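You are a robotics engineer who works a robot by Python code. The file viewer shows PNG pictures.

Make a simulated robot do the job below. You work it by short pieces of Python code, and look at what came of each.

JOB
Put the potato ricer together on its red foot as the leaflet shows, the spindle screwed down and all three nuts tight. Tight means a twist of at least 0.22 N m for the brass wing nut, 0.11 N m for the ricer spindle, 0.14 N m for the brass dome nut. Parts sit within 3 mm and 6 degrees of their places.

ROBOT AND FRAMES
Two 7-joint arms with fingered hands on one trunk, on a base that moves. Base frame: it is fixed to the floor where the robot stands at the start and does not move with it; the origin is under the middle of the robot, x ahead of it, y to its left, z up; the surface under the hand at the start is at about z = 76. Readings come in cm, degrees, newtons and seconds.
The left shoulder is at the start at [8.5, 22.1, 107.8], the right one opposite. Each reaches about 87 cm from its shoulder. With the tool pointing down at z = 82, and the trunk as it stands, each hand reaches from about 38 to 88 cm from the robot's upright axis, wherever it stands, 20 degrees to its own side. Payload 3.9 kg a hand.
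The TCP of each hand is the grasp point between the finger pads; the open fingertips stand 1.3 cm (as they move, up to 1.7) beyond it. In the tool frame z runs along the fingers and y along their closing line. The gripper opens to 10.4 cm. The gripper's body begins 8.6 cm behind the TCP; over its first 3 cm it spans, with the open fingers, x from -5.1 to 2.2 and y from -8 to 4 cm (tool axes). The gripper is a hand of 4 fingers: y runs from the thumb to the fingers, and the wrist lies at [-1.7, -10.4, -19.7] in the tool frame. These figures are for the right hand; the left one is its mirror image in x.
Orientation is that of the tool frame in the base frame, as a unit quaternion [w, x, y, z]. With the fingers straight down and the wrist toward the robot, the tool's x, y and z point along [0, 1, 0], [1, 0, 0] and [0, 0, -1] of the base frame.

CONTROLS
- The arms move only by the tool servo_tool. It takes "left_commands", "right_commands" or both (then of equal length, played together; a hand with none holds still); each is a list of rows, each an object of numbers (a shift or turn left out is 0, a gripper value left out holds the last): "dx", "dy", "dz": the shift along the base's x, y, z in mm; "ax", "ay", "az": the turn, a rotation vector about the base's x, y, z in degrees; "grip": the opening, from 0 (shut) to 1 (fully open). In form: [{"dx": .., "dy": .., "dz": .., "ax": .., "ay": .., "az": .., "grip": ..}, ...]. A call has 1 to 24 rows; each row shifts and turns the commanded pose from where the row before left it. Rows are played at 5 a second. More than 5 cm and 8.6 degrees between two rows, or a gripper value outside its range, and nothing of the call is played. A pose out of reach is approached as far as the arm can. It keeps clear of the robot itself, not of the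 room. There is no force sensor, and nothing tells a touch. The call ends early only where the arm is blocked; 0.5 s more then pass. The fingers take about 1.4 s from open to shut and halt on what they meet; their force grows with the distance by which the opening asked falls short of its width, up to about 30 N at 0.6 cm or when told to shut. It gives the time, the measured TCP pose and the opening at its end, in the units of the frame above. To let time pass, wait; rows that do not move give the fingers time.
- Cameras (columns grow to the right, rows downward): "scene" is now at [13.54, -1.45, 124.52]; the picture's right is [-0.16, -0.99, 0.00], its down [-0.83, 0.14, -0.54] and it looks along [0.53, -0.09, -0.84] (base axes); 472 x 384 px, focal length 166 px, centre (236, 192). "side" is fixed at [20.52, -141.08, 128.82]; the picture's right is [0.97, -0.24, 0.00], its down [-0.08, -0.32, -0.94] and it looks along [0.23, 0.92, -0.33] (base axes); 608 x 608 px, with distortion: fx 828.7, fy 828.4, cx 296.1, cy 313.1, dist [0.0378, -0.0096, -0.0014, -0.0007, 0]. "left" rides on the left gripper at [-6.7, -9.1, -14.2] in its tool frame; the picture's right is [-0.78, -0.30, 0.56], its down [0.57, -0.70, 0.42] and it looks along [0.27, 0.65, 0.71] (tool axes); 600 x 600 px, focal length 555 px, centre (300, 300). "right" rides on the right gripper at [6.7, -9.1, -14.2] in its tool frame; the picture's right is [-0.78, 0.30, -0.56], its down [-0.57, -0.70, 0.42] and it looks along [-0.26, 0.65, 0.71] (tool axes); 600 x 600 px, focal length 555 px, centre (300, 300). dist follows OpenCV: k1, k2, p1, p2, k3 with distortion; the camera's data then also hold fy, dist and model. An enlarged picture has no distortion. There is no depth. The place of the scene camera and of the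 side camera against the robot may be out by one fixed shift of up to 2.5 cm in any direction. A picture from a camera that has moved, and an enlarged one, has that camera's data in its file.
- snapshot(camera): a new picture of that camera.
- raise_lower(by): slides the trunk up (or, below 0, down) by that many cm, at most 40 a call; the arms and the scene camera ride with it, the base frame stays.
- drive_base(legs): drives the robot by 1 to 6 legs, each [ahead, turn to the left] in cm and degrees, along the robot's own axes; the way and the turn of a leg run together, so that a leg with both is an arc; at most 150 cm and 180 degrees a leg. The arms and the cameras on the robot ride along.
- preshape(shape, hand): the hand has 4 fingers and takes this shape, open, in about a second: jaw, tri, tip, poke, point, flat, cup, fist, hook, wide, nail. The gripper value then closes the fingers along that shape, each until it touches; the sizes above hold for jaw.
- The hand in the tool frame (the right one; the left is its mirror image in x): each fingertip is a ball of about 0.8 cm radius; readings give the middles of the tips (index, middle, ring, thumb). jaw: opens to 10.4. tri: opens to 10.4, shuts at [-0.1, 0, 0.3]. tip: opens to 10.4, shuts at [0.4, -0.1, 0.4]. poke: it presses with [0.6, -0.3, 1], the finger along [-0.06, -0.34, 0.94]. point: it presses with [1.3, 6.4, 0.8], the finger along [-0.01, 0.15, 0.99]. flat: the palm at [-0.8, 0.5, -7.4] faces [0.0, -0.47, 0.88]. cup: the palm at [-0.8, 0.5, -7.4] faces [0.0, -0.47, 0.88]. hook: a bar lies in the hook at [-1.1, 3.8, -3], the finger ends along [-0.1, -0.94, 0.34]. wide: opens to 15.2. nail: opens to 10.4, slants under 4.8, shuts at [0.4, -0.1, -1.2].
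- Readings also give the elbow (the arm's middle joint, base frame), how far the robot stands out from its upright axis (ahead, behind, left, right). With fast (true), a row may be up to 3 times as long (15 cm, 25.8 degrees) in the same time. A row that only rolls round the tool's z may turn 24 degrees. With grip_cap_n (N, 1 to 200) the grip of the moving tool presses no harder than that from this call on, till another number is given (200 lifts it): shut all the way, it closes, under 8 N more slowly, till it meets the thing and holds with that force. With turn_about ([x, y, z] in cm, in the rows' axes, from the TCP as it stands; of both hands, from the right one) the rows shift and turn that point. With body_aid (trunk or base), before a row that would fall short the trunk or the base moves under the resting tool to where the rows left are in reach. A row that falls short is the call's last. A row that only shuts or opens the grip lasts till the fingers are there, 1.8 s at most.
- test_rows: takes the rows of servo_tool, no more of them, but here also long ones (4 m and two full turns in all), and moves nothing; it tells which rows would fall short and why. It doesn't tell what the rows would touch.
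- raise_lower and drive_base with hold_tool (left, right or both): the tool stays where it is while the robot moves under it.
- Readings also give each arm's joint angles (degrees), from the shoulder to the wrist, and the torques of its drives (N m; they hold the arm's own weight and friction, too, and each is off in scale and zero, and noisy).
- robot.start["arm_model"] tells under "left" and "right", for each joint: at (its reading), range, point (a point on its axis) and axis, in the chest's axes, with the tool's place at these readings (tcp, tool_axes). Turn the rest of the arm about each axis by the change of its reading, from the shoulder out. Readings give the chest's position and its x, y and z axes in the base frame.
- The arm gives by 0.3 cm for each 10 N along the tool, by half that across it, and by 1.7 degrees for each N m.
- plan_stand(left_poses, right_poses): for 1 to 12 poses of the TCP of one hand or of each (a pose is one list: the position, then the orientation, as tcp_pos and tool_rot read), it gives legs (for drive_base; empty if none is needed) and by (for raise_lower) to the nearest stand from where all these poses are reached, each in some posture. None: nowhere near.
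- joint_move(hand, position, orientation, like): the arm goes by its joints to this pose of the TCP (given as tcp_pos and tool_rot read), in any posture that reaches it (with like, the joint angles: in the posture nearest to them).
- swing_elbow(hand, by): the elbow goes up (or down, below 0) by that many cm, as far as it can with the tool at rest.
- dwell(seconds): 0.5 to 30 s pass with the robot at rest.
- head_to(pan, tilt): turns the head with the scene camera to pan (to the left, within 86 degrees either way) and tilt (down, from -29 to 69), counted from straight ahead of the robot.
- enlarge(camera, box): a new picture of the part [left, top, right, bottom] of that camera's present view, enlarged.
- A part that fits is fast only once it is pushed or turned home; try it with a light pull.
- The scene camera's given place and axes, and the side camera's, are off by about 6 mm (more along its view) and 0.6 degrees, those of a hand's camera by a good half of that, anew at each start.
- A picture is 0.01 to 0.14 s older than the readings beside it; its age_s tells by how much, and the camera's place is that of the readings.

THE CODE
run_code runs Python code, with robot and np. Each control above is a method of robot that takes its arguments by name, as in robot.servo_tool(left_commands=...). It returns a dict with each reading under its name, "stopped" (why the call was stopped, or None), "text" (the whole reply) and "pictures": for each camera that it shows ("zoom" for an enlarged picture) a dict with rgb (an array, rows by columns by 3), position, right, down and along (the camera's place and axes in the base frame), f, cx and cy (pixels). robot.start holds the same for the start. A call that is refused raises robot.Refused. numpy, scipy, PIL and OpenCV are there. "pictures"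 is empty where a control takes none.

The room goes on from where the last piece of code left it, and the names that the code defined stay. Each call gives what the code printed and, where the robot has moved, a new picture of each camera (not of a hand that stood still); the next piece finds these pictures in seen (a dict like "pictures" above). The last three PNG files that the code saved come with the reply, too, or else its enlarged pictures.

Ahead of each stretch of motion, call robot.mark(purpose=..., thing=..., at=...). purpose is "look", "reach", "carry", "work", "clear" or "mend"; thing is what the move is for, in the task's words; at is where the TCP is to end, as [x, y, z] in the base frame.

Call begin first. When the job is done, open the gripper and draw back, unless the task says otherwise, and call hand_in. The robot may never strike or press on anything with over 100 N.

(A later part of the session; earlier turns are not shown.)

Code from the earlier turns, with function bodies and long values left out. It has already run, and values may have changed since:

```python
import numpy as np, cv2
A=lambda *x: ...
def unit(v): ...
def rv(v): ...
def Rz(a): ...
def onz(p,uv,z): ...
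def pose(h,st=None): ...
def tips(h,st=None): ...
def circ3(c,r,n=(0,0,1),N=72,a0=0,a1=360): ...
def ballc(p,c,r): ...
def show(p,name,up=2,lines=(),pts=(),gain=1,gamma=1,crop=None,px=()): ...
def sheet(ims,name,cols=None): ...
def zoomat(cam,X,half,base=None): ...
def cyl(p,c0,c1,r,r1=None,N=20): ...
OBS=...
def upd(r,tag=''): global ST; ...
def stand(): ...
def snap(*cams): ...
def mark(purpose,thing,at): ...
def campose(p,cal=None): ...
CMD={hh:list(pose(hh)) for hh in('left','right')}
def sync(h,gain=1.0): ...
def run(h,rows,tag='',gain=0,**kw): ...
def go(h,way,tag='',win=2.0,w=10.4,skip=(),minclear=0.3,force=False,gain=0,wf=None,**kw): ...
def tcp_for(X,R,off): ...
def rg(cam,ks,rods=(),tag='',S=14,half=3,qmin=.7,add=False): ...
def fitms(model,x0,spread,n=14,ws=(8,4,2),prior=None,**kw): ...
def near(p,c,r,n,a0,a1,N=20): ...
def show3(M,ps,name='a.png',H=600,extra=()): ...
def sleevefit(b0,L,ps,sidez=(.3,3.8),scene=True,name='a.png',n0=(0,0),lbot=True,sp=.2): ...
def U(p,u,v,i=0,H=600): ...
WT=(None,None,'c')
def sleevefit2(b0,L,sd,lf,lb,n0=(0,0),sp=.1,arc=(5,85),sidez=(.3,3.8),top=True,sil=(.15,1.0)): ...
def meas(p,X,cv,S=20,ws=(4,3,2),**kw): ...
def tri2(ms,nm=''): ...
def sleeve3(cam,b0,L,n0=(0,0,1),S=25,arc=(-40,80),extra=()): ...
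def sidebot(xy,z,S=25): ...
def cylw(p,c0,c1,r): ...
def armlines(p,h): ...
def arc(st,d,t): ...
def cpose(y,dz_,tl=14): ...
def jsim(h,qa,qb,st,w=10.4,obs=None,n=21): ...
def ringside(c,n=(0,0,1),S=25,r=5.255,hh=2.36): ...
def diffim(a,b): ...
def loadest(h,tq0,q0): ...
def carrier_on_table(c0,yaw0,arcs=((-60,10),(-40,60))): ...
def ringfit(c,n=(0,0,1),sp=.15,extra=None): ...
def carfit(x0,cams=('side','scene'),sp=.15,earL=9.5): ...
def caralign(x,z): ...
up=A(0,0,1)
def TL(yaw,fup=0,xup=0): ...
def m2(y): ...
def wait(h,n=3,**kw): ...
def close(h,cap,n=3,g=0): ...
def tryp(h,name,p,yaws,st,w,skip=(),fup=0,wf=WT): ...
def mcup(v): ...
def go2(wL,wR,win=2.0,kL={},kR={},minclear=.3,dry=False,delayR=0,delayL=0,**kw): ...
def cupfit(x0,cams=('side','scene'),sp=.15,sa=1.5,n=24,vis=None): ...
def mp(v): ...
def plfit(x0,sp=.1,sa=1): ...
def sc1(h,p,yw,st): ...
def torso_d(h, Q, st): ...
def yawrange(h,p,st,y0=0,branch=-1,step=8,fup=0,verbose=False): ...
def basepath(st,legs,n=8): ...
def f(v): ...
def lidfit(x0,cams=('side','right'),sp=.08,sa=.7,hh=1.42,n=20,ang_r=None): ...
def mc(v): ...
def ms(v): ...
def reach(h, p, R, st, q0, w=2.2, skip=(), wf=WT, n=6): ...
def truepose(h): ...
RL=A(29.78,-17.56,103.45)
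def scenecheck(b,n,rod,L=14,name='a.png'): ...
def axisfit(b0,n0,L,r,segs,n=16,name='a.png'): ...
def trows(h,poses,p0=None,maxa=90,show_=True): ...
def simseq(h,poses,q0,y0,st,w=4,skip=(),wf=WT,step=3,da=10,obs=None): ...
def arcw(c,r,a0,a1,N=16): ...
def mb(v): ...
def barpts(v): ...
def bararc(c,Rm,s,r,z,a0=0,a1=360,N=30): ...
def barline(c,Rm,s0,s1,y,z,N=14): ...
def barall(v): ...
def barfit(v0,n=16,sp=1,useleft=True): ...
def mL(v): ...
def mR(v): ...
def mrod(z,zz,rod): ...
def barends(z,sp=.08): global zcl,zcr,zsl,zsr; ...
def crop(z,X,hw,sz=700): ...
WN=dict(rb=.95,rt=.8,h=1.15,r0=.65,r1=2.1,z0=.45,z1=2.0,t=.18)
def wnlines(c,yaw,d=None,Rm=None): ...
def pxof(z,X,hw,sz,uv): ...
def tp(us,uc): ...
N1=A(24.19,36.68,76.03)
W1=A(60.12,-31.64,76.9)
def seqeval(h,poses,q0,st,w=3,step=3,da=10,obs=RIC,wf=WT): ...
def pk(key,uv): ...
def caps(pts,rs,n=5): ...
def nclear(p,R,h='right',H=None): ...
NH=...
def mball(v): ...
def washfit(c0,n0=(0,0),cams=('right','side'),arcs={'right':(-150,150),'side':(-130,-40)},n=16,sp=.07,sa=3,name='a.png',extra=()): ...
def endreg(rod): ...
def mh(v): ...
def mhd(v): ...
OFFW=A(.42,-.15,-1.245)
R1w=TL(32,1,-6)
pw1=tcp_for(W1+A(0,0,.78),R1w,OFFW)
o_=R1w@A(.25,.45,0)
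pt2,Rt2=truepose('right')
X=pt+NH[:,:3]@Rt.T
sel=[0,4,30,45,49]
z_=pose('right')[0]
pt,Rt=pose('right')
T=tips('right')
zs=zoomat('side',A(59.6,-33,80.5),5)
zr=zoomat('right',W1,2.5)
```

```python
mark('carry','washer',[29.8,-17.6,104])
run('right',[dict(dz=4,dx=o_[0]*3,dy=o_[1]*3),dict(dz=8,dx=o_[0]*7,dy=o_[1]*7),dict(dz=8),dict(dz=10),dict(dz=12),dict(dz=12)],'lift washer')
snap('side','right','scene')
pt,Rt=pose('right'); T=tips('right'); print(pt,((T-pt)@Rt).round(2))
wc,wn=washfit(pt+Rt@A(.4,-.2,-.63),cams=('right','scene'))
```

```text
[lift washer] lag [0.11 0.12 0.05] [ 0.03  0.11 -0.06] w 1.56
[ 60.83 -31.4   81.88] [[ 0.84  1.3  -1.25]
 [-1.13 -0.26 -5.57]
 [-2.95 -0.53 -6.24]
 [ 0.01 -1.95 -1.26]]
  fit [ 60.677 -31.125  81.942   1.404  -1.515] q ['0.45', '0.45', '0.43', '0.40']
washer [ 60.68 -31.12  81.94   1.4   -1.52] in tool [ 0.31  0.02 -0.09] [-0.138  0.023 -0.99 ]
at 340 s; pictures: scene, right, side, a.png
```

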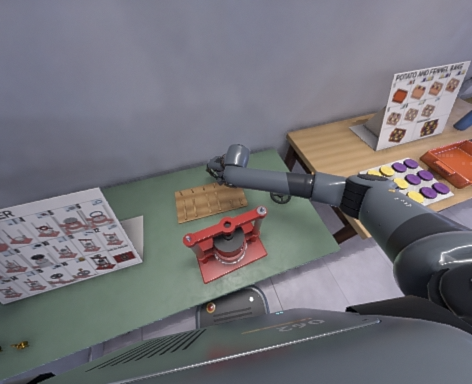

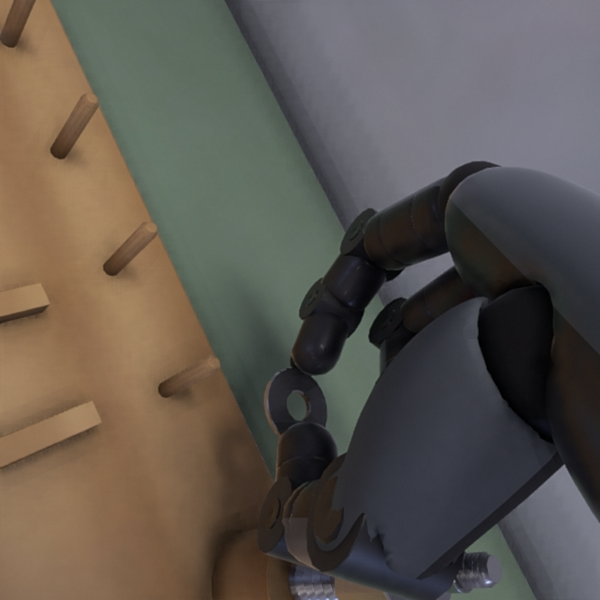

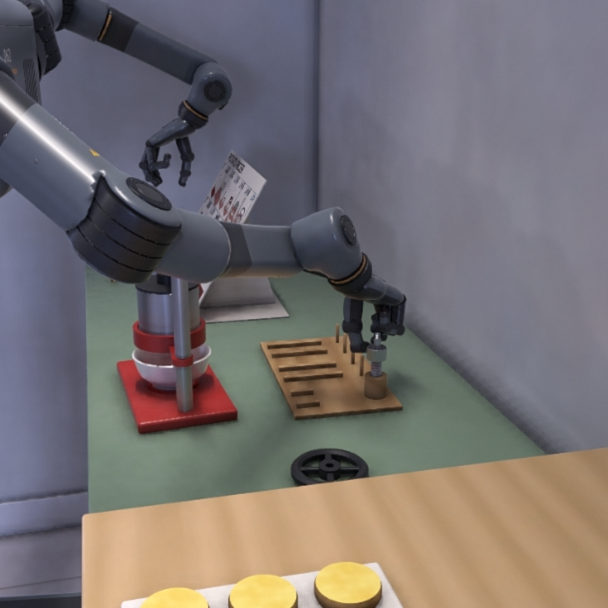

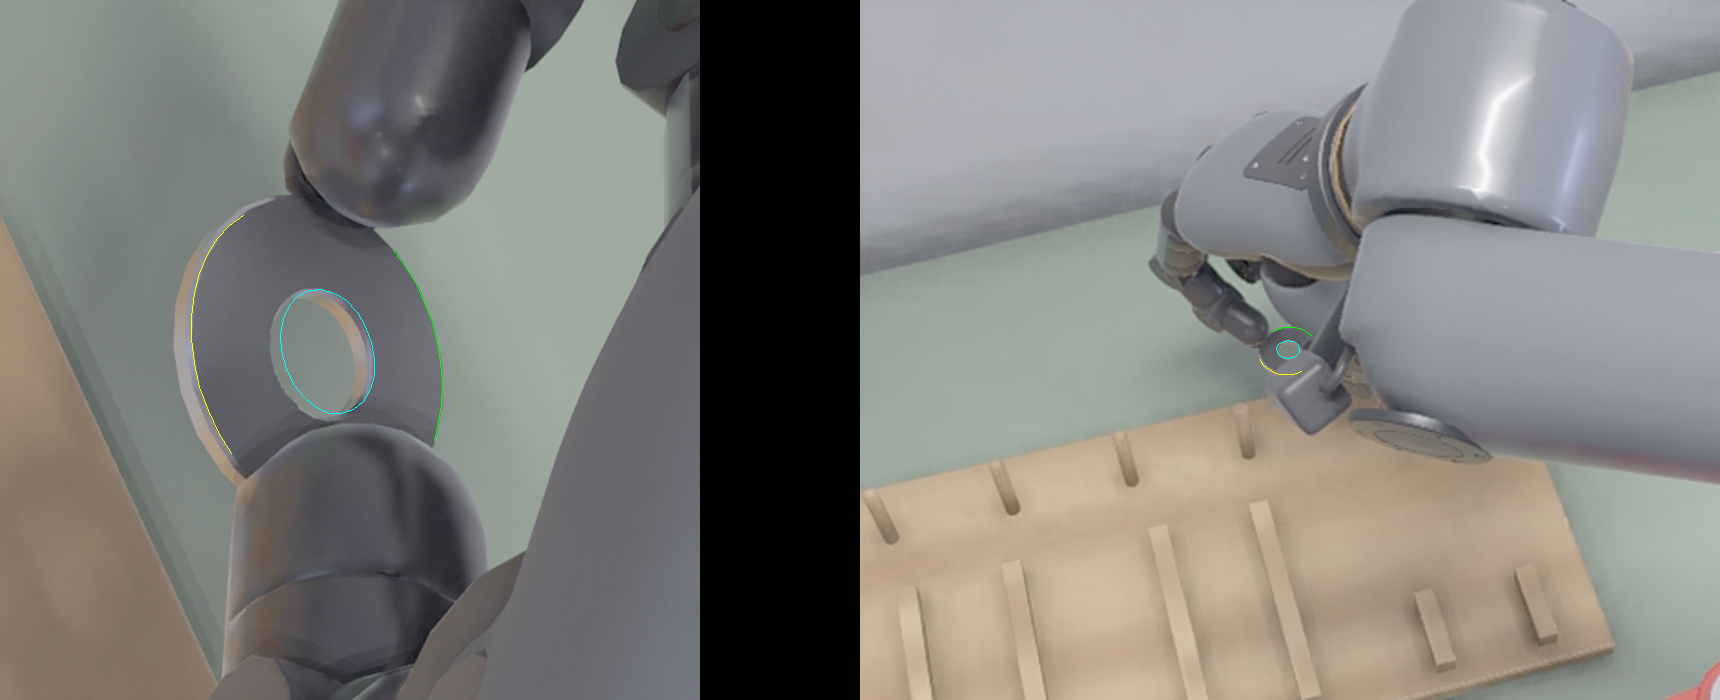

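```python
p,R=CMD['right']; WOFF=A(.42,-.2,-.63); Rpl=TL(105,1,-6)
p1=tcp_for(RL+A(0,0,.65),Rpl,WOFF); print(p1)
way=[dict(p=p+A(0,0.2,6.5),R=R,v=2.5),dict(p=A(54,-26,99),R=TL(65,1,-6),v=3.5),dict(p=p1+A(12.85+2.0,-1.95,2.2),R=Rpl,v=3.5)]
go('right',way,'washer up',w=2,wf=(None,'c','c'),skip=('spindle','stud','peg3'))
r=upd(robot.drive_base(legs=[[-13,0]]),'drive'); print(r['stopped'],stand())
sync('left'); sync('right'); print(CMD['right'][0],CMD['left'][0])
go('right',[dict(p=p1+A(0,0,.9),R=Rpl,v=1.2),dict(p=p1+A(0,0,.15),R=Rpl,v=.8)],'washer over',w=2,wf=(None,'c','c'),skip=('rodL','bar'),win=.5)
snap('side','right','scene')
wc,wn=washfit(RL+A(0,0,.8),cams=('side','scene'),extra=[circ3(RL,.3)],name='b.png',sp=.15)
zr=zoomat('right',RL,2.5); sheet([show(zr,None,1.2,[],gamma=.5)],'a.png')
```

```text
[ 30.193 -17.232 103.521]
sim: rows 14 min clear 4.1 board at row 0.5 end clear 12.2 bar min margin 27 max err 0.00 q end [ 68.  45. -57. 117. 101. -66. -36.] 
  [washer up] lag [0.39 0.08 0.08] [0.28 0.12 0.03] w 1.56
None (-12.64, -17.395, np.float64(-8.65032524373566), 124.26)
[ 32.43 -17.07 105.7 ] [24.05 36.69 97.82]
sim: rows 4 min clear 2.6 lL at row 4.0 end clear 2.6 lL min margin 24 max err 0.01 q end [ 66.  47. -59. 120.  97. -64. -35.] 
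  [washer over] lag [-0.19  0.14  0.08] [-0.12 -0.39 -0.  ] w 1.56
  fit [ 29.629 -17.575 104.288   4.935   2.377] q ['0.56', '0.55', '0.55', '0.55']
washer [ 29.63 -17.58 104.29   4.93   2.38] in tool [ 0.42 -0.37 -0.59] [-0.203  0.031 -0.979]
at 346 s; pictures: scene, right, left, side, b.png, a.png
```

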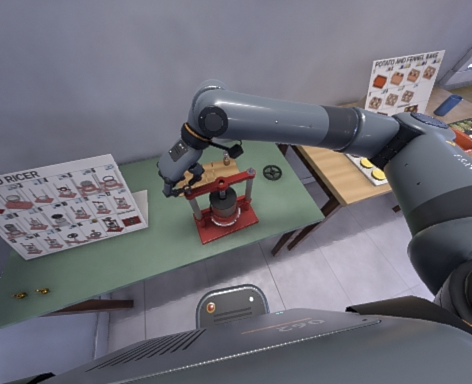

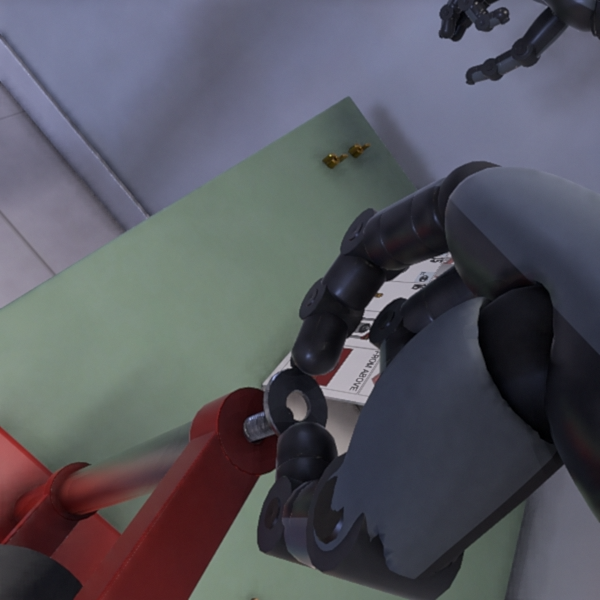

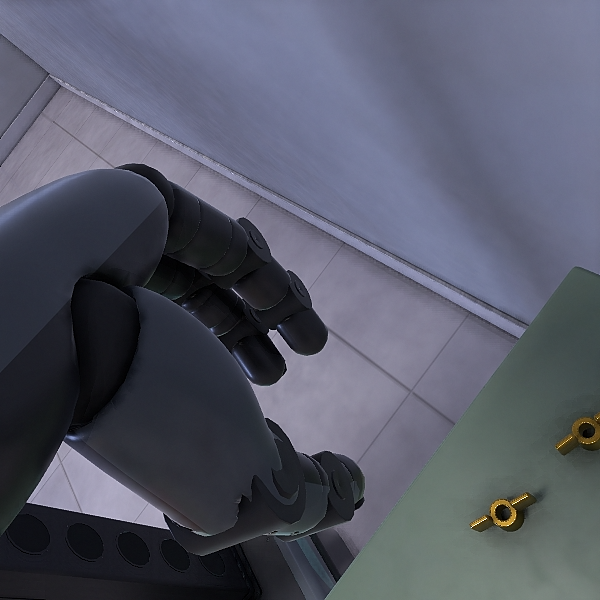

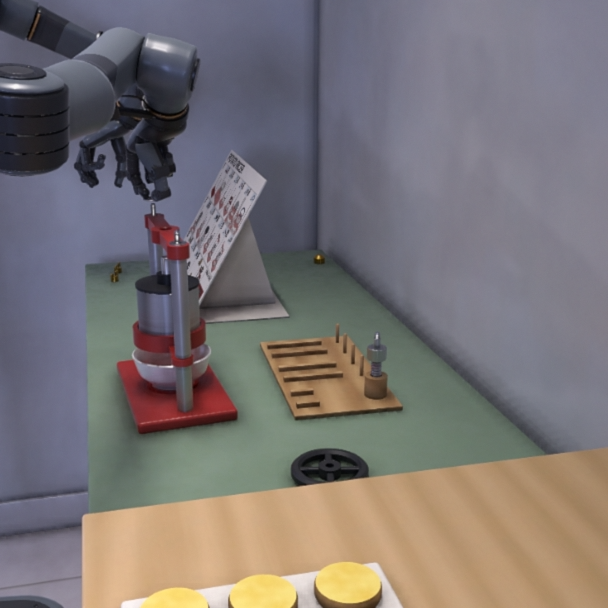

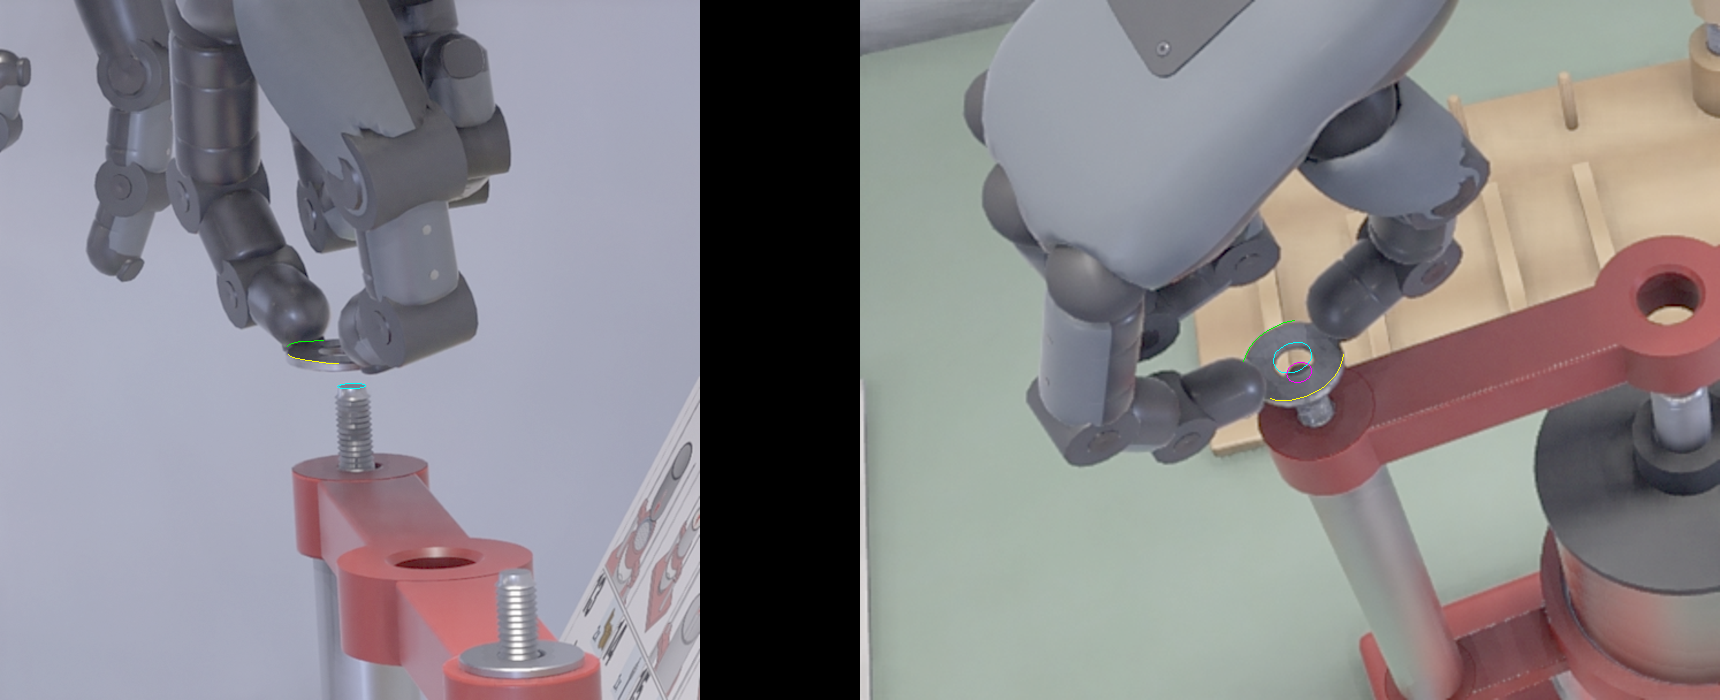

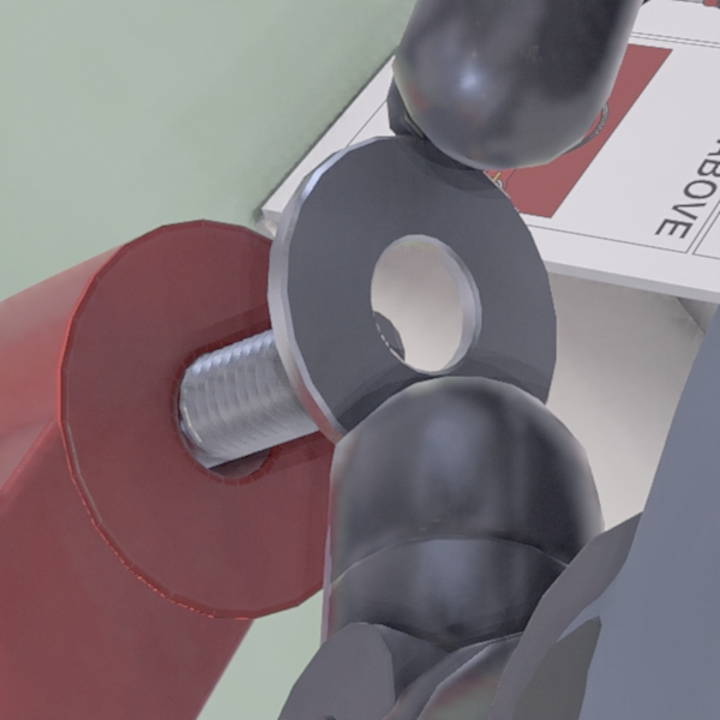

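```python
zr=zoomat('right',RL,2.5)
def onplane(z,uv,h): return onz(z,A(*uv),h)
hole=onplane(zr,(426/1.2,304/1.2),104.2); tip=onplane(zr,(372/1.2,345/1.2),103.45); base=onplane(zr,(222/1.2,412/1.2),101.65)
print('hole-tip',(hole-tip).round(2),'tip-base',(tip-base).round(2))
def mw(v):
    c=A(v[0],v[1],104.2); return [(zr,circ3(c,.47,N=30)),(zr,near(zr,c,1.18,up,110,200,20)),(zr,near(zr,c-A(0,0,.16),1.18,up,-60,60,20))]
xw=fitms(mw,hole[:2],[.03,.03],n=6)
def mr_(v):
    c=A(v[0],v[1],101.65); return [(zr,l) for l in cyl(zr,c+A(0,0,.15),c+A(0,0,.85),.39)]+[(zr,near(zr,c+A(0,0,1.8),.3,up,140,215,10))]
xr=fitms(mr_,tip[:2],[.03,.03],n=6); print('washer-rod',xw-xr)
show3(mw(xw)+mr_(xr),[zr],H=900)
```

```text
hole-tip [-0.15 -0.01  0.75] tip-base [-0.04  0.08  1.8 ]
  fit [ 29.661 -17.358] q ['0.39', '0.39', '0.39', '0.39']
  fit [ 29.834 -17.43 ] q ['0.55', '0.55', '0.55', '0.55']
washer-rod [-0.173  0.073]
at 346 s; pictures: a.png
```

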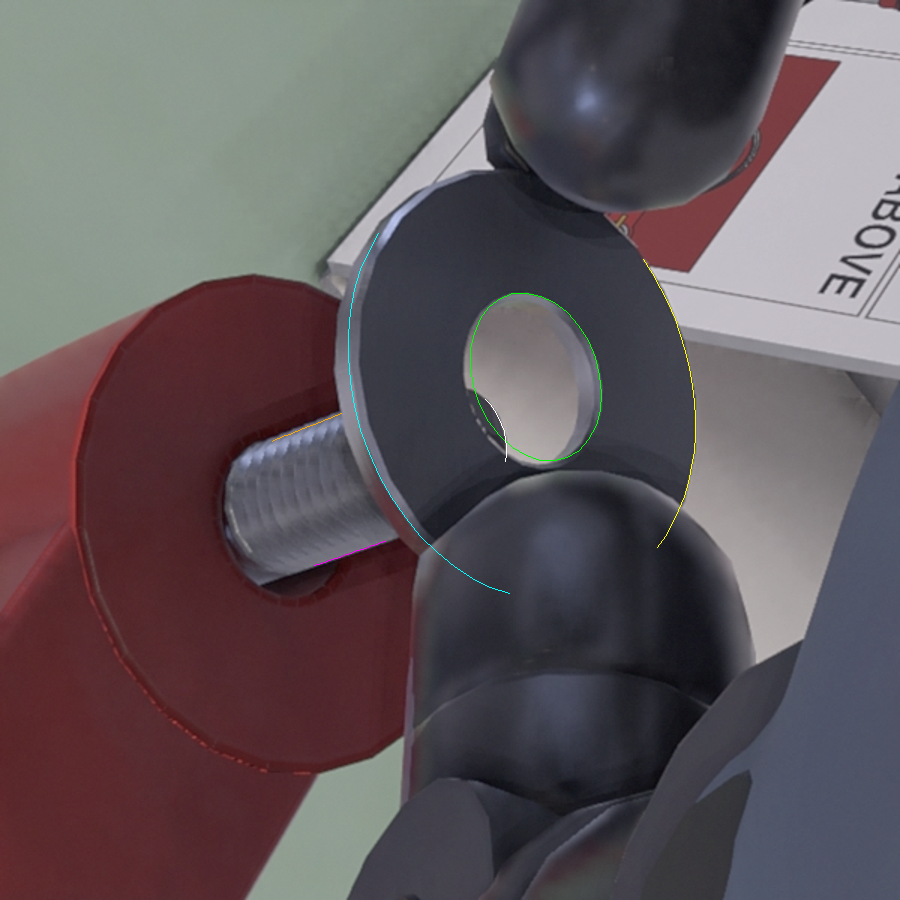

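```python
run('right',[dict(dx=1.8,dy=-.4,dz=-2),dict(dz=-2),dict(dz=-1.5)],'washer start')
snap('side','right','scene')
zr=zoomat('right',RL,2.5); zs=zoomat('side',RL,2); zc=zoomat('scene',RL,2)
def mw(v):
    c=A(v[0],v[1],103.66); return [(zr,circ3(c,.47,unit(A(.07,.03,1)),N=30)),(zr,near(zr,c,1.18,unit(A(.07,.03,1)),110,200,20))]
xw=fitms(mw,RL[:2]+A(.03,.1),[.08,.08],n=10); xr=fitms(mr_,RL[:2]+A(.03,.1),[.08,.08],n=10); print('washer-rod',xw-xr)
show3(mw(xw)+mr_(xr),[zr,zs,zc],H=640)
```

```text
[washer start] lag [-0.12 -0.01  0.06] [-0.12 -0.39 -0.  ] w 1.56
  fit [ 29.912 -17.311] q ['0.26', '0.26', '0.26', '0.26']
  fit [ 29.888 -17.396] q ['0.44', '0.44', '0.44', '0.44']
washer-rod [0.024 0.085]
at 346 s; pictures: scene, right, side, a.png
```

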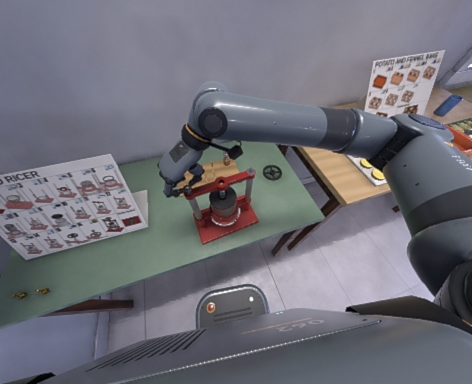

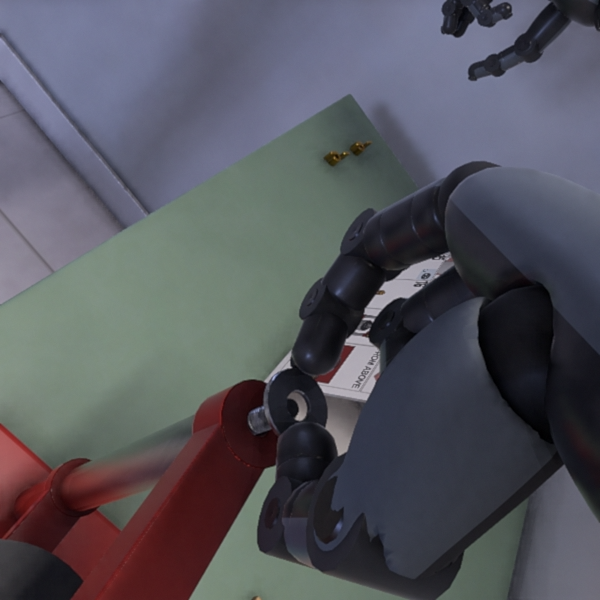

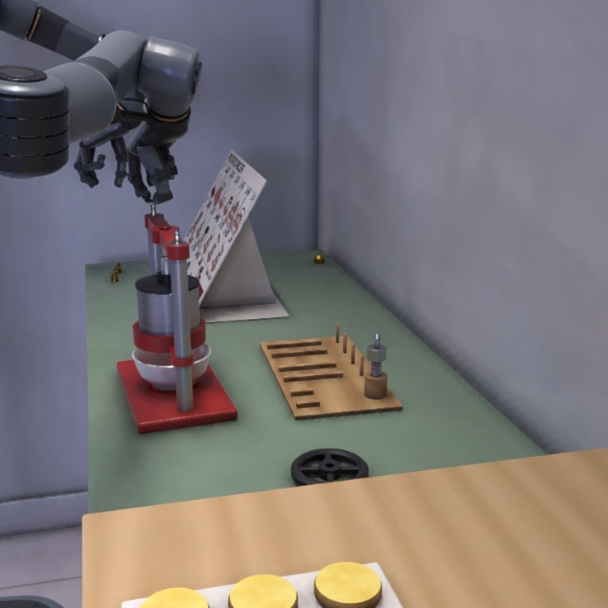

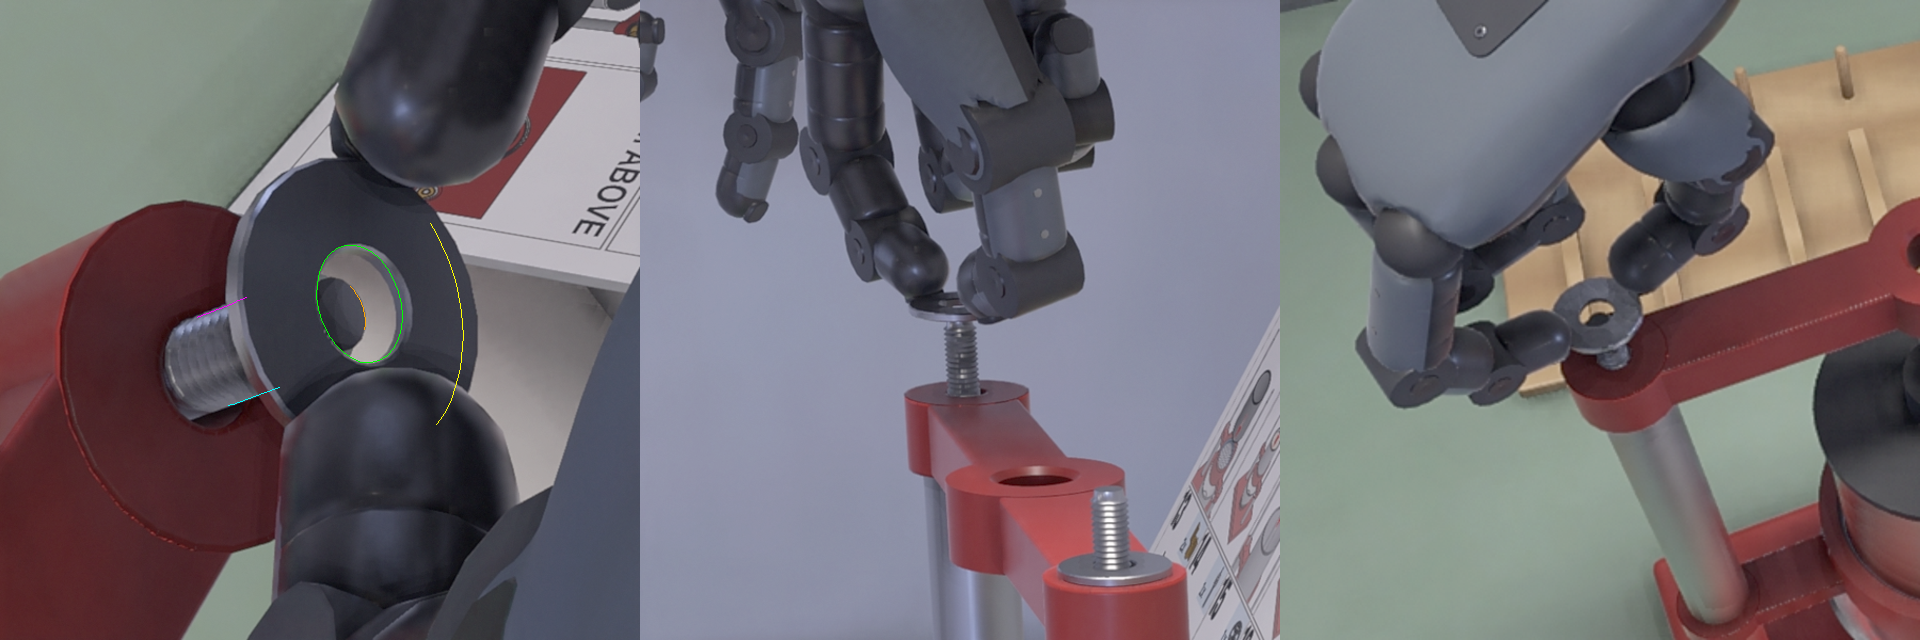

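```python
run('right',[dict(dx=.2,dy=.5,dz=-1.5),dict(dz=-2),dict(dz=-2.5),dict(dz=-2.5)],'washer on')
snap('side','right','scene')
zr=zoomat('right',RL,2.5); zs=zoomat('side',RL,2); zc=zoomat('scene',RL,2)
show3([],[zr,zs,zc],H=640,extra=[circ3(A(RL[0],RL[1],103.0),1.18)])
```

```text
[washer on] lag [-0.17  0.15  0.13] [-0.12 -0.39 -0.  ] w 1.56
at 348 s; pictures: scene, right, side, a.png
```

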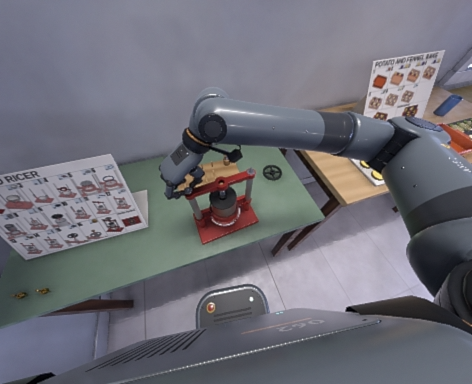

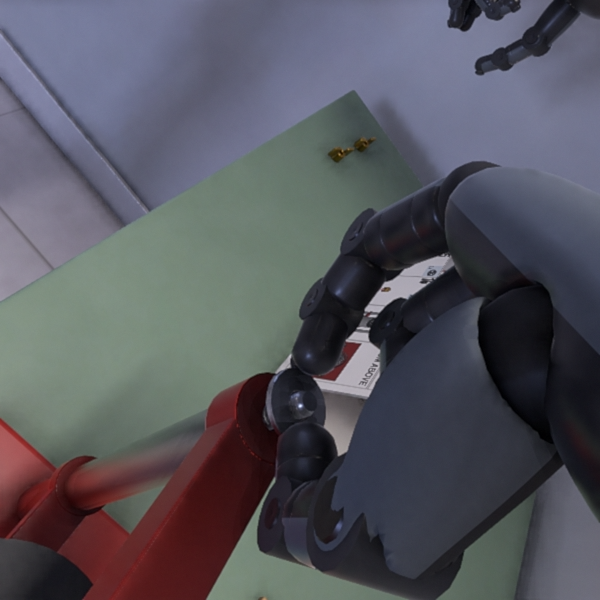

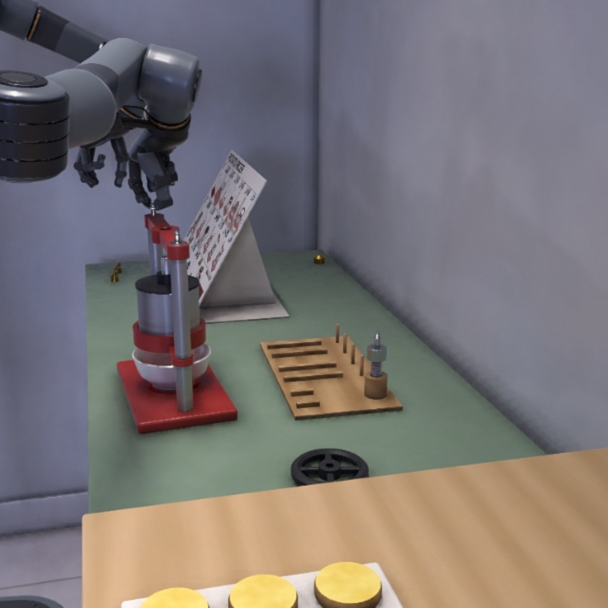

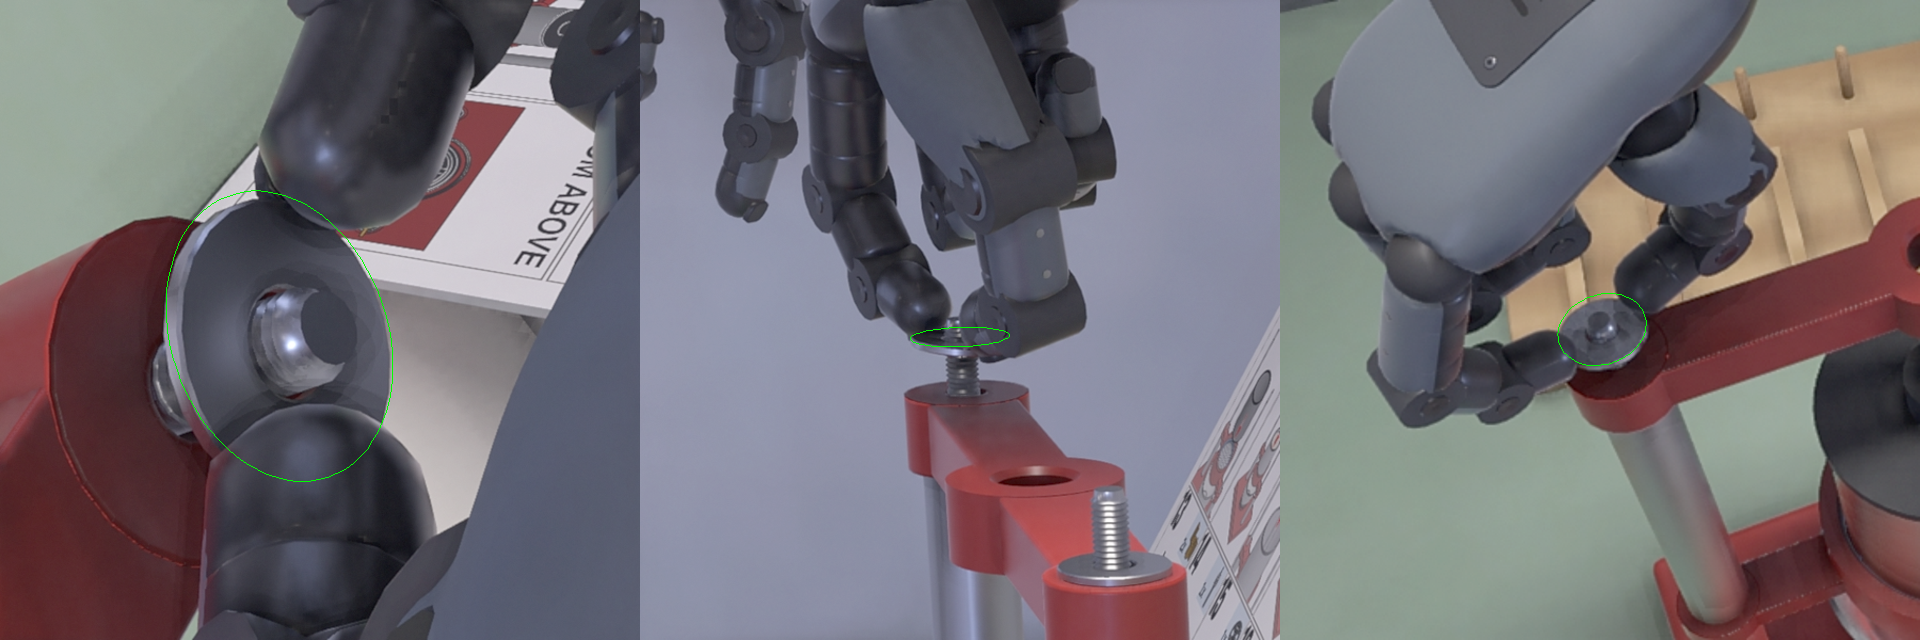

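```python
run('right',[dict(dz=-3),dict(dz=-3.5),dict(dz=-2.3)],'washer down')
mark('clear','washer',[50,-58,96])
run('right',[dict(grip=.33)],'open')
snap('side','left','scene','right')
def wnmodel(zs_,v,d=None,parts=('hub','wing')):
    """v: x,y,z(base),yaw; visible edges of a wing nut in the given pictures"""
    d=d or WN; c=A(*v[:3]); Rm=Rz(v[3]) if len(v)<5 else rv(A(v[4],v[5],0))@Rz(v[3]); n=Rm[:,2]; M=[]
    for z in zs_:
        cam=campose(z)[0]; vl=(cam-c)@Rm; az=np.degrees(np.arctan2(vl[1],vl[0])); el=np.degrees(np.arctan2(vl[2],np.hypot(*vl[:2])))
        def arcl(r,h,a0,a1,N=14): t=np.radians(np.linspace(a0,a1,N)); return c+np.c_[r*np.cos(t),r*np.sin(t),np.full(N,h)]@Rm.T
        def ln(a,b,N=8): return c+np.linspace(A(*a),A(*b),N)@Rm.T
        sy=np.sign(vl[1]); a_=90*sy
        M+=[(z,arcl(d['rb']-.02,0.03,a_-50+np.clip(az-a_,-25,25),a_+50+np.clip(az-a_,-25,25)))]
        if el>30: M+=[(z,arcl(d['rt'],d['h'],-a_-40,-a_+40))]
        for s in(1,-1):
            M+=[(z,ln((s*(d['r0']+.25),-sy*d['t']*.8,d['z1']-.02),(s*(d['r1']-.25),-sy*d['t']*.8,d['z1']-.02)))]
            if abs(np.sin(np.radians(az)))>.5: M+=[(z,ln((s*(d['r1']-.03),0,d['z0']+.3),(s*(d['r1']-.03),0,d['z1']-.3))),(z,ln((s*(d['rb']+.3),sy*d['t']*.8,d['z0']+.02),(s*(d['r1']-.25),sy*d['t']*.8,d['z0']+.02)))]
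    return M
zl=zoomat('left',N1+A(0,0,1),2.6); zc=zoomat('scene',N1+A(0,0,1),3); zs=zoomat('side',N1+A(0,0,1),3)
WN.update(rb=.93,rt=.8,h=1.12,r0=.65,r1=2.08,z0=.4,z1=2.0,t=.17)
sheet([show(z,None,640/z['rgb'].shape[0],wnlines(N1,67.5),gamma=.6,crop=(44,0,428,384) if z is zc else None) for z in(zl,zc,zs)],'a.png')
```

```text
[washer down] lag [-0.19  0.1   0.26] [-0.12 -0.39 -0.  ] w 1.57
  [open] lag [-0.18  0.12  0.25] [-0.12 -0.39 -0.  ] w 3.41
at 350 s; pictures: scene, right, side, a.png
```

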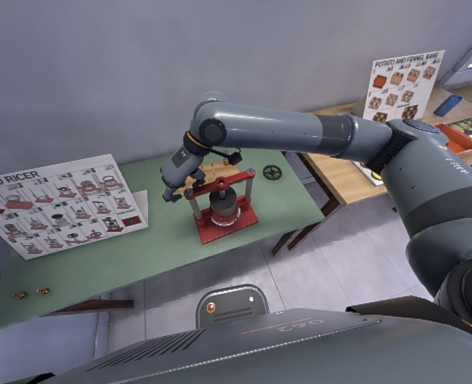

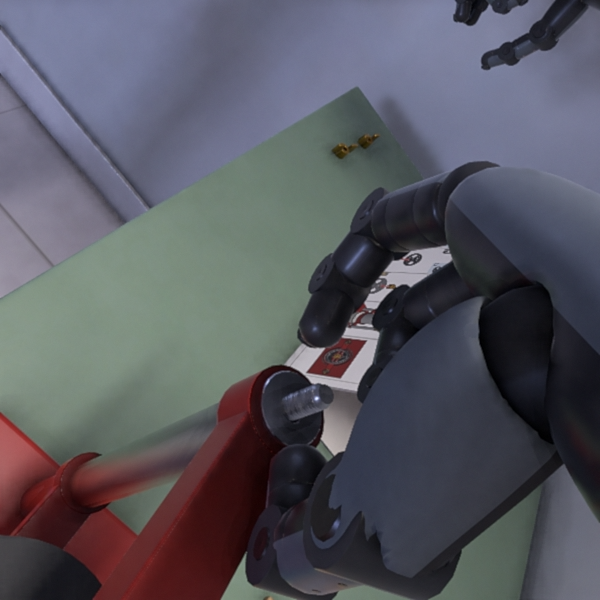

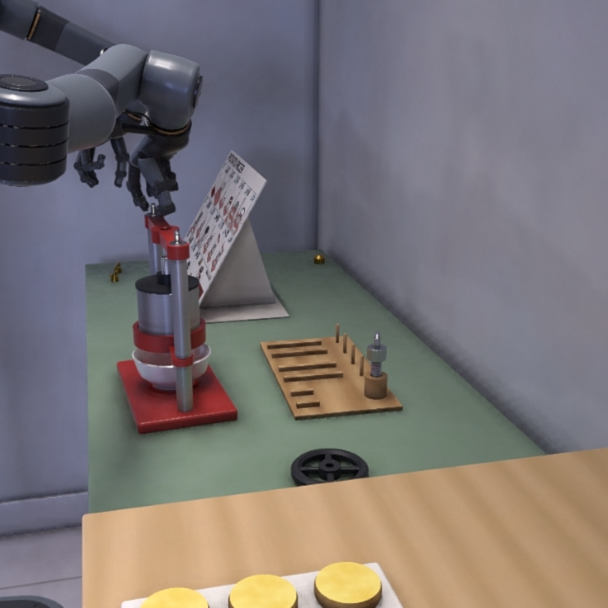

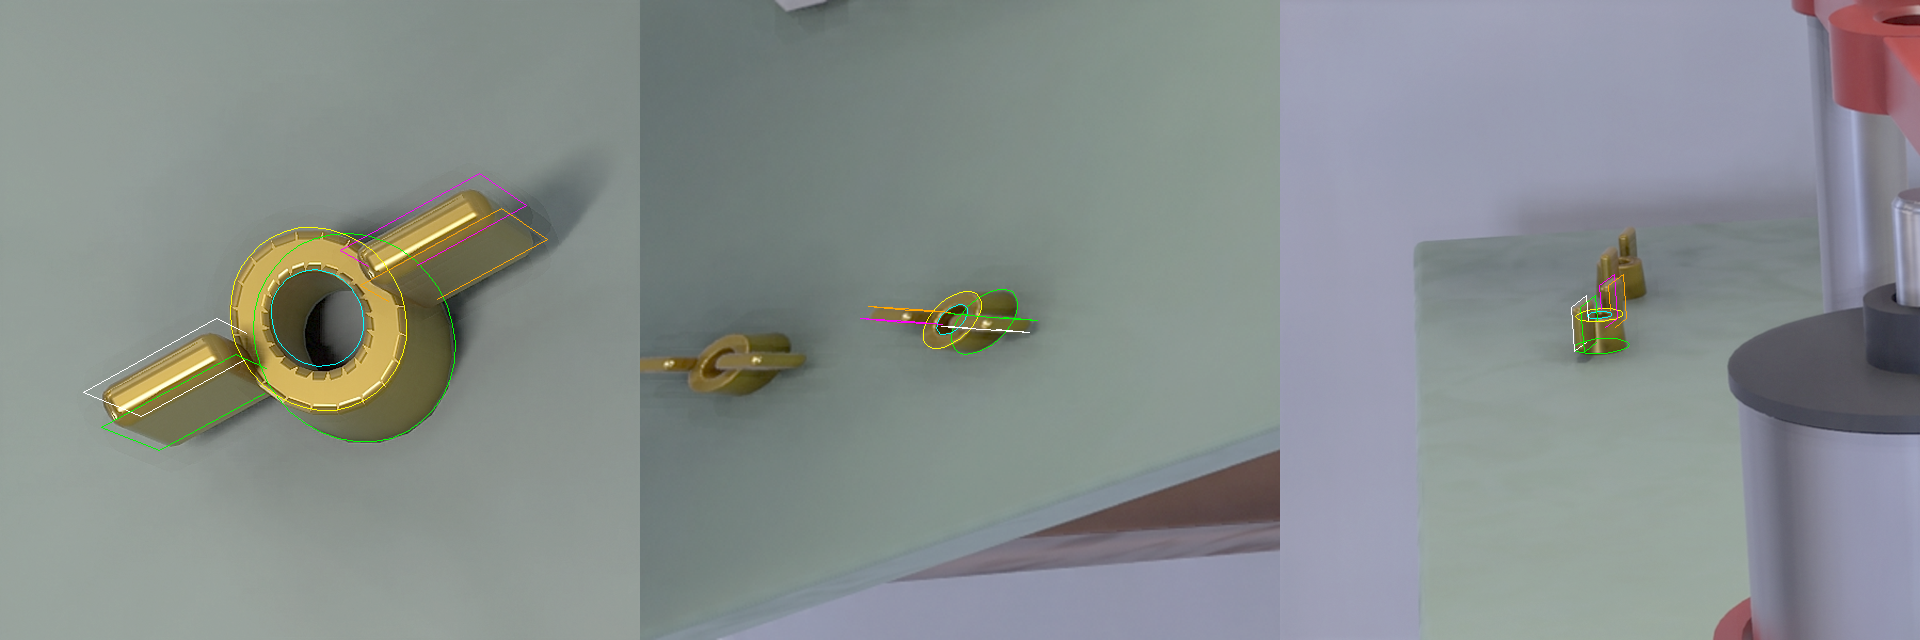

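```python
WN.update(r1=2.0,z1=1.95,t=.16,rb=.92)
p,R=CMD['right']; Rn=TL(157.5,2,0); OFFT=A(.15,-.05,.35)
pn=tcp_for(N1+A(0,0,1.07),Rn,OFFT); print(pn)
wR=[dict(p=p+A(0,0,4.2),R=R,v=2.5),dict(p=A(38,-26,107),R=TL(90,0,-3)),dict(p=A(52,-56,97),R=TL(30,0,0))]
wL=[dict(p=pn+A(0,0,6),R=Rn,g=.27,v=3),dict(p=pn+A(0,0,2.6),R=Rn,v=2)]
mark('reach','brass wing nut',pn)
go2(wL,wR,kL=dict(w=3,wf=WT,skip=('support',)),kR=dict(w=3.5,wf=(None,'c','c'),skip=('rodL','bar','lL')))
snap('side','left','scene','right')
pt,Rt=pose('left'); T=tips('left'); print(pt,CMD['left'][0],((T-pt)@Rt).round(2))
zl=zoomat('left',N1+A(0,0,1),3); zs=zoomat('side',N1+A(0,0,2),4); zw=zoomat('side',RL-A(0,0,1.6),2.5)
sheet([show(z,None,640/z['rgb'].shape[0],wnlines(N1,67.5)+[ballc(z,t,.75) for t in T],gamma=.6) for z in(zl,zs)]+[show(zw,None,640/608,[circ3(A(RL[0],RL[1],101.81),1.18)],gamma=.6)],'a.png')
```

```text
[24.213 36.833 77.452]
left sim: rows 9 min clear 2.3 support at row 8.0 end clear 2.3 support min margin 11 max err 0.01 q end [  72.   85. -135.   72.  -68.   68.  -25.] 
right sim: rows 16 min clear 4.3 boss at row 0.5 end clear 16.5 table2 min margin 24 max err 0.01 q end [ 56.  62. -56.  78.  91. -51. -17.] 
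16 every row is in reach
   left lag [-0.22 -0.11 -0.  ] [-0.13 -0.32  0.07] w 2.73
   right lag [-0.12  0.09  0.05] [ 0.1  -0.06  0.1 ] w 3.43
[23.99 36.72 80.05] [24.213 36.833 80.052] [[-0.98  2.22  0.39]
 [ 1.12  2.15  0.48]
 [ 3.04 -0.66 -5.39]
 [-0.07 -2.23  0.33]]
at 354 s; pictures: scene, right, left, side, a.png
```

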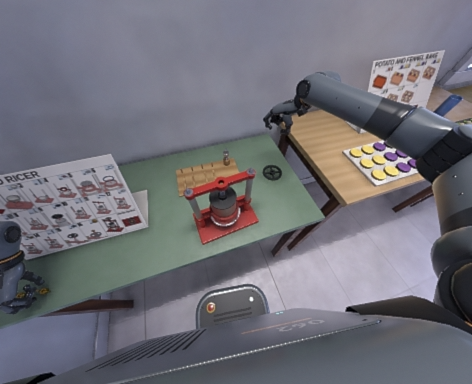

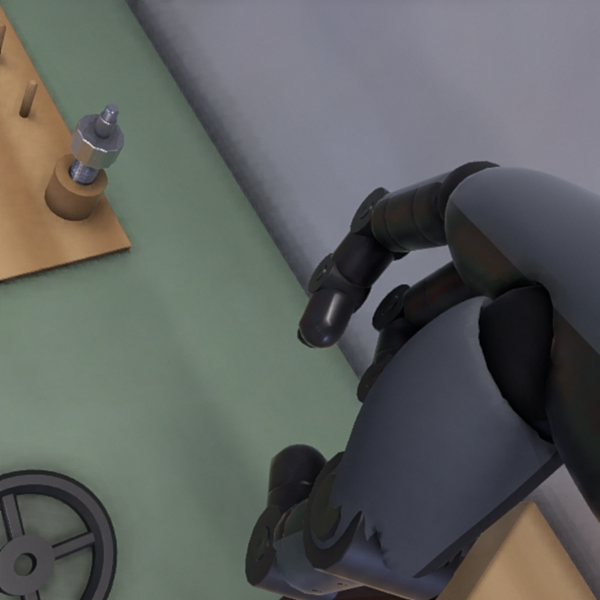

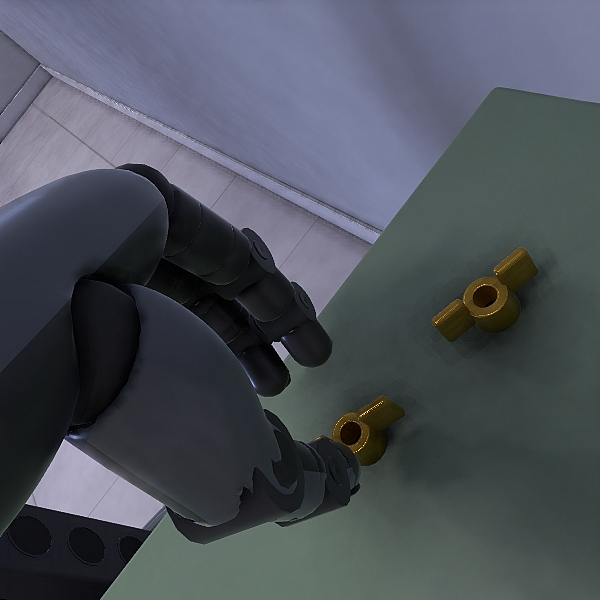

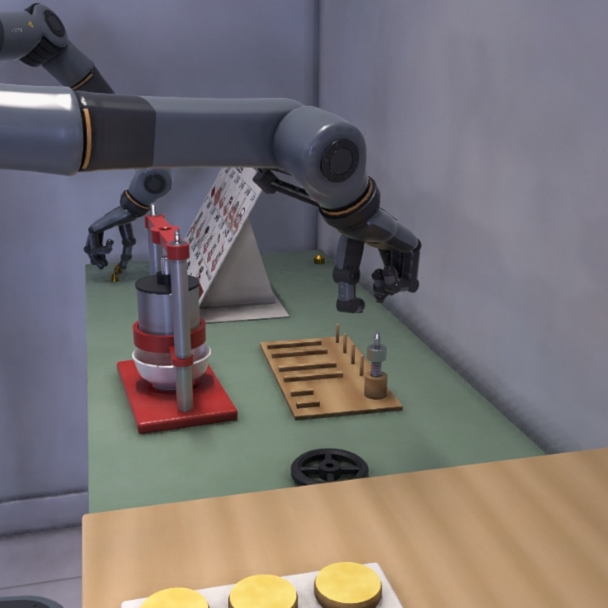

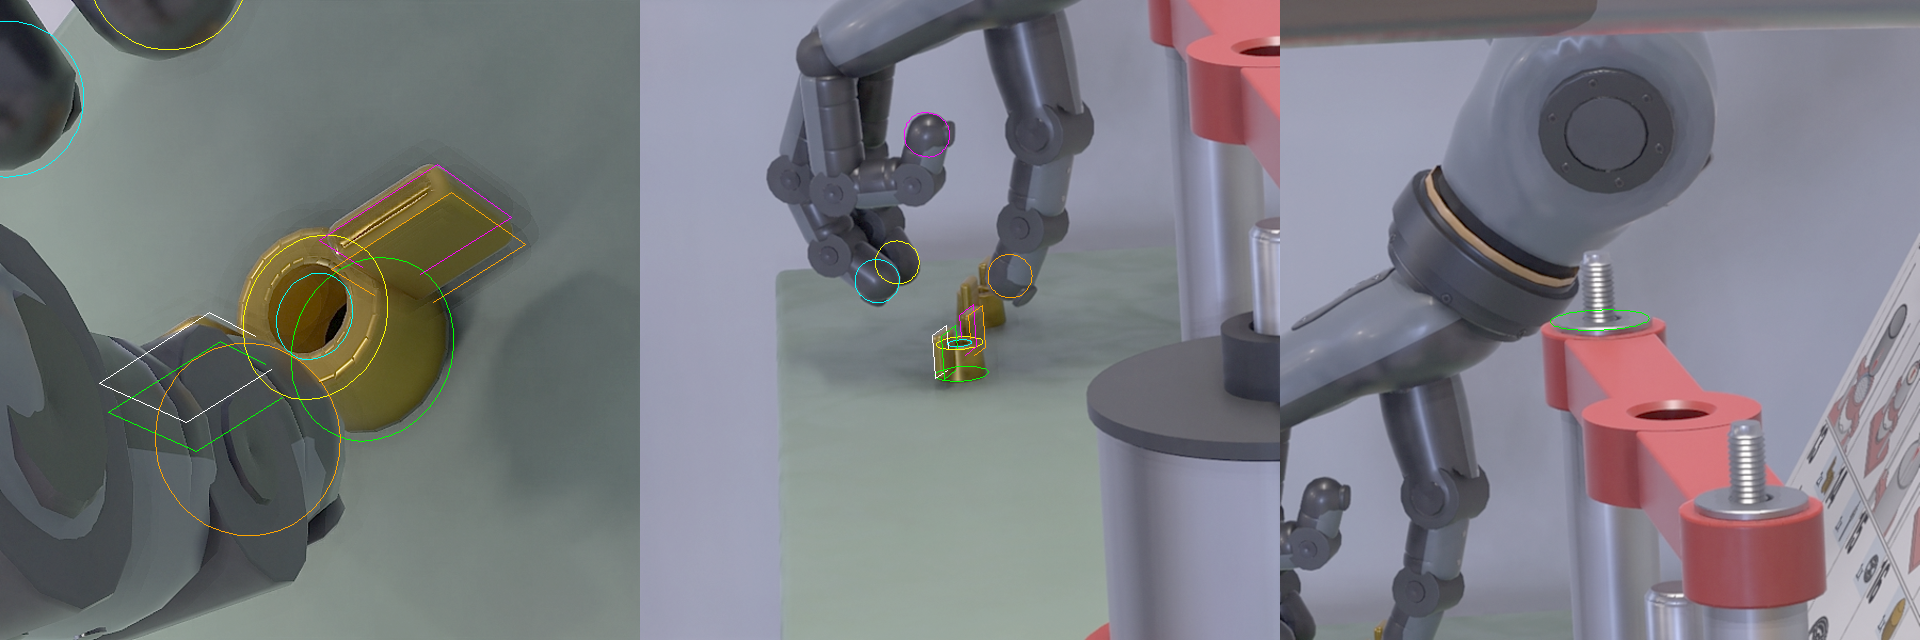

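```python
zl=zoomat('left',N1+A(0,0,1),3)
def mtop(z,c0): return lambda v:[(z,circ3(A(v[0],v[1],c0[2]+1.12),.52,N=30)),(z,near(z,A(v[0],v[1],c0[2]),.92,up,-50,50,14)),(z,near(z,A(v[0],v[1],c0[2]+1.1),.8,up,140,230,14))]
x=fitms(mtop(zl,N1),N1[:2]+A(-.08,-.03),[.04,.04],n=8); d=A(*(x-N1[:2]),0); tp_=pose('left')[0]-d; print(d,tp_)
CMD['left'][0]=A(tp_[0],tp_[1],80.05)
go('left',[dict(p=pn+A(0,0,1.2),R=Rn,v=1.0),dict(p=pn,R=Rn,v=.7)],'down nut',w=2.8,wf=WT,skip=('support','table'),win=.3)
close('left',15,n=4)
snap('side','left','scene')
pt,Rt=pose('left'); T=tips('left'); print(pt,CMD['left'][0],((T-pt)@Rt).round(2))
zl=zoomat('left',N1+A(0,0,1),3); zs=zoomat('side',N1+A(0,0,2),4); zc=zoomat('scene',N1+A(0,0,1),3)
sheet([show(z,None,640/z['rgb'].shape[0],wnlines(N1,67.5),gamma=.6,crop=(44,0,428,384) if z is zc else None) for z in(zl,zs,zc)],'a.png')
```

```text
fit [24.099 36.649] q ['0.31', '0.31', '0.30', '0.30']
[-0.091 -0.031  0.   ] [24.081 36.751 80.05 ]
sim: rows 4 min clear 2.0 support at row 4.0 end clear 2.0 support min margin 25 max err 0.01 q end [  60.   83. -122.   68.  -72.   69.  -25.] 
  [down nut] lag [-0.1   0.22  0.01] [-0.13 -0.32  0.07] w 2.73
  [close] lag [-0.13  0.21  0.04] [ 0.06 -0.2   0.23] w 0.6
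[24.08 37.04 77.49] [24.213 36.833 77.452] [[-0.67  0.81  0.42]
 [ 1.04  1.13  0.37]
 [ 2.99 -0.63 -6.19]
 [-0.05 -1.27  0.23]]
at 357 s; pictures: scene, left, side, a.png
```

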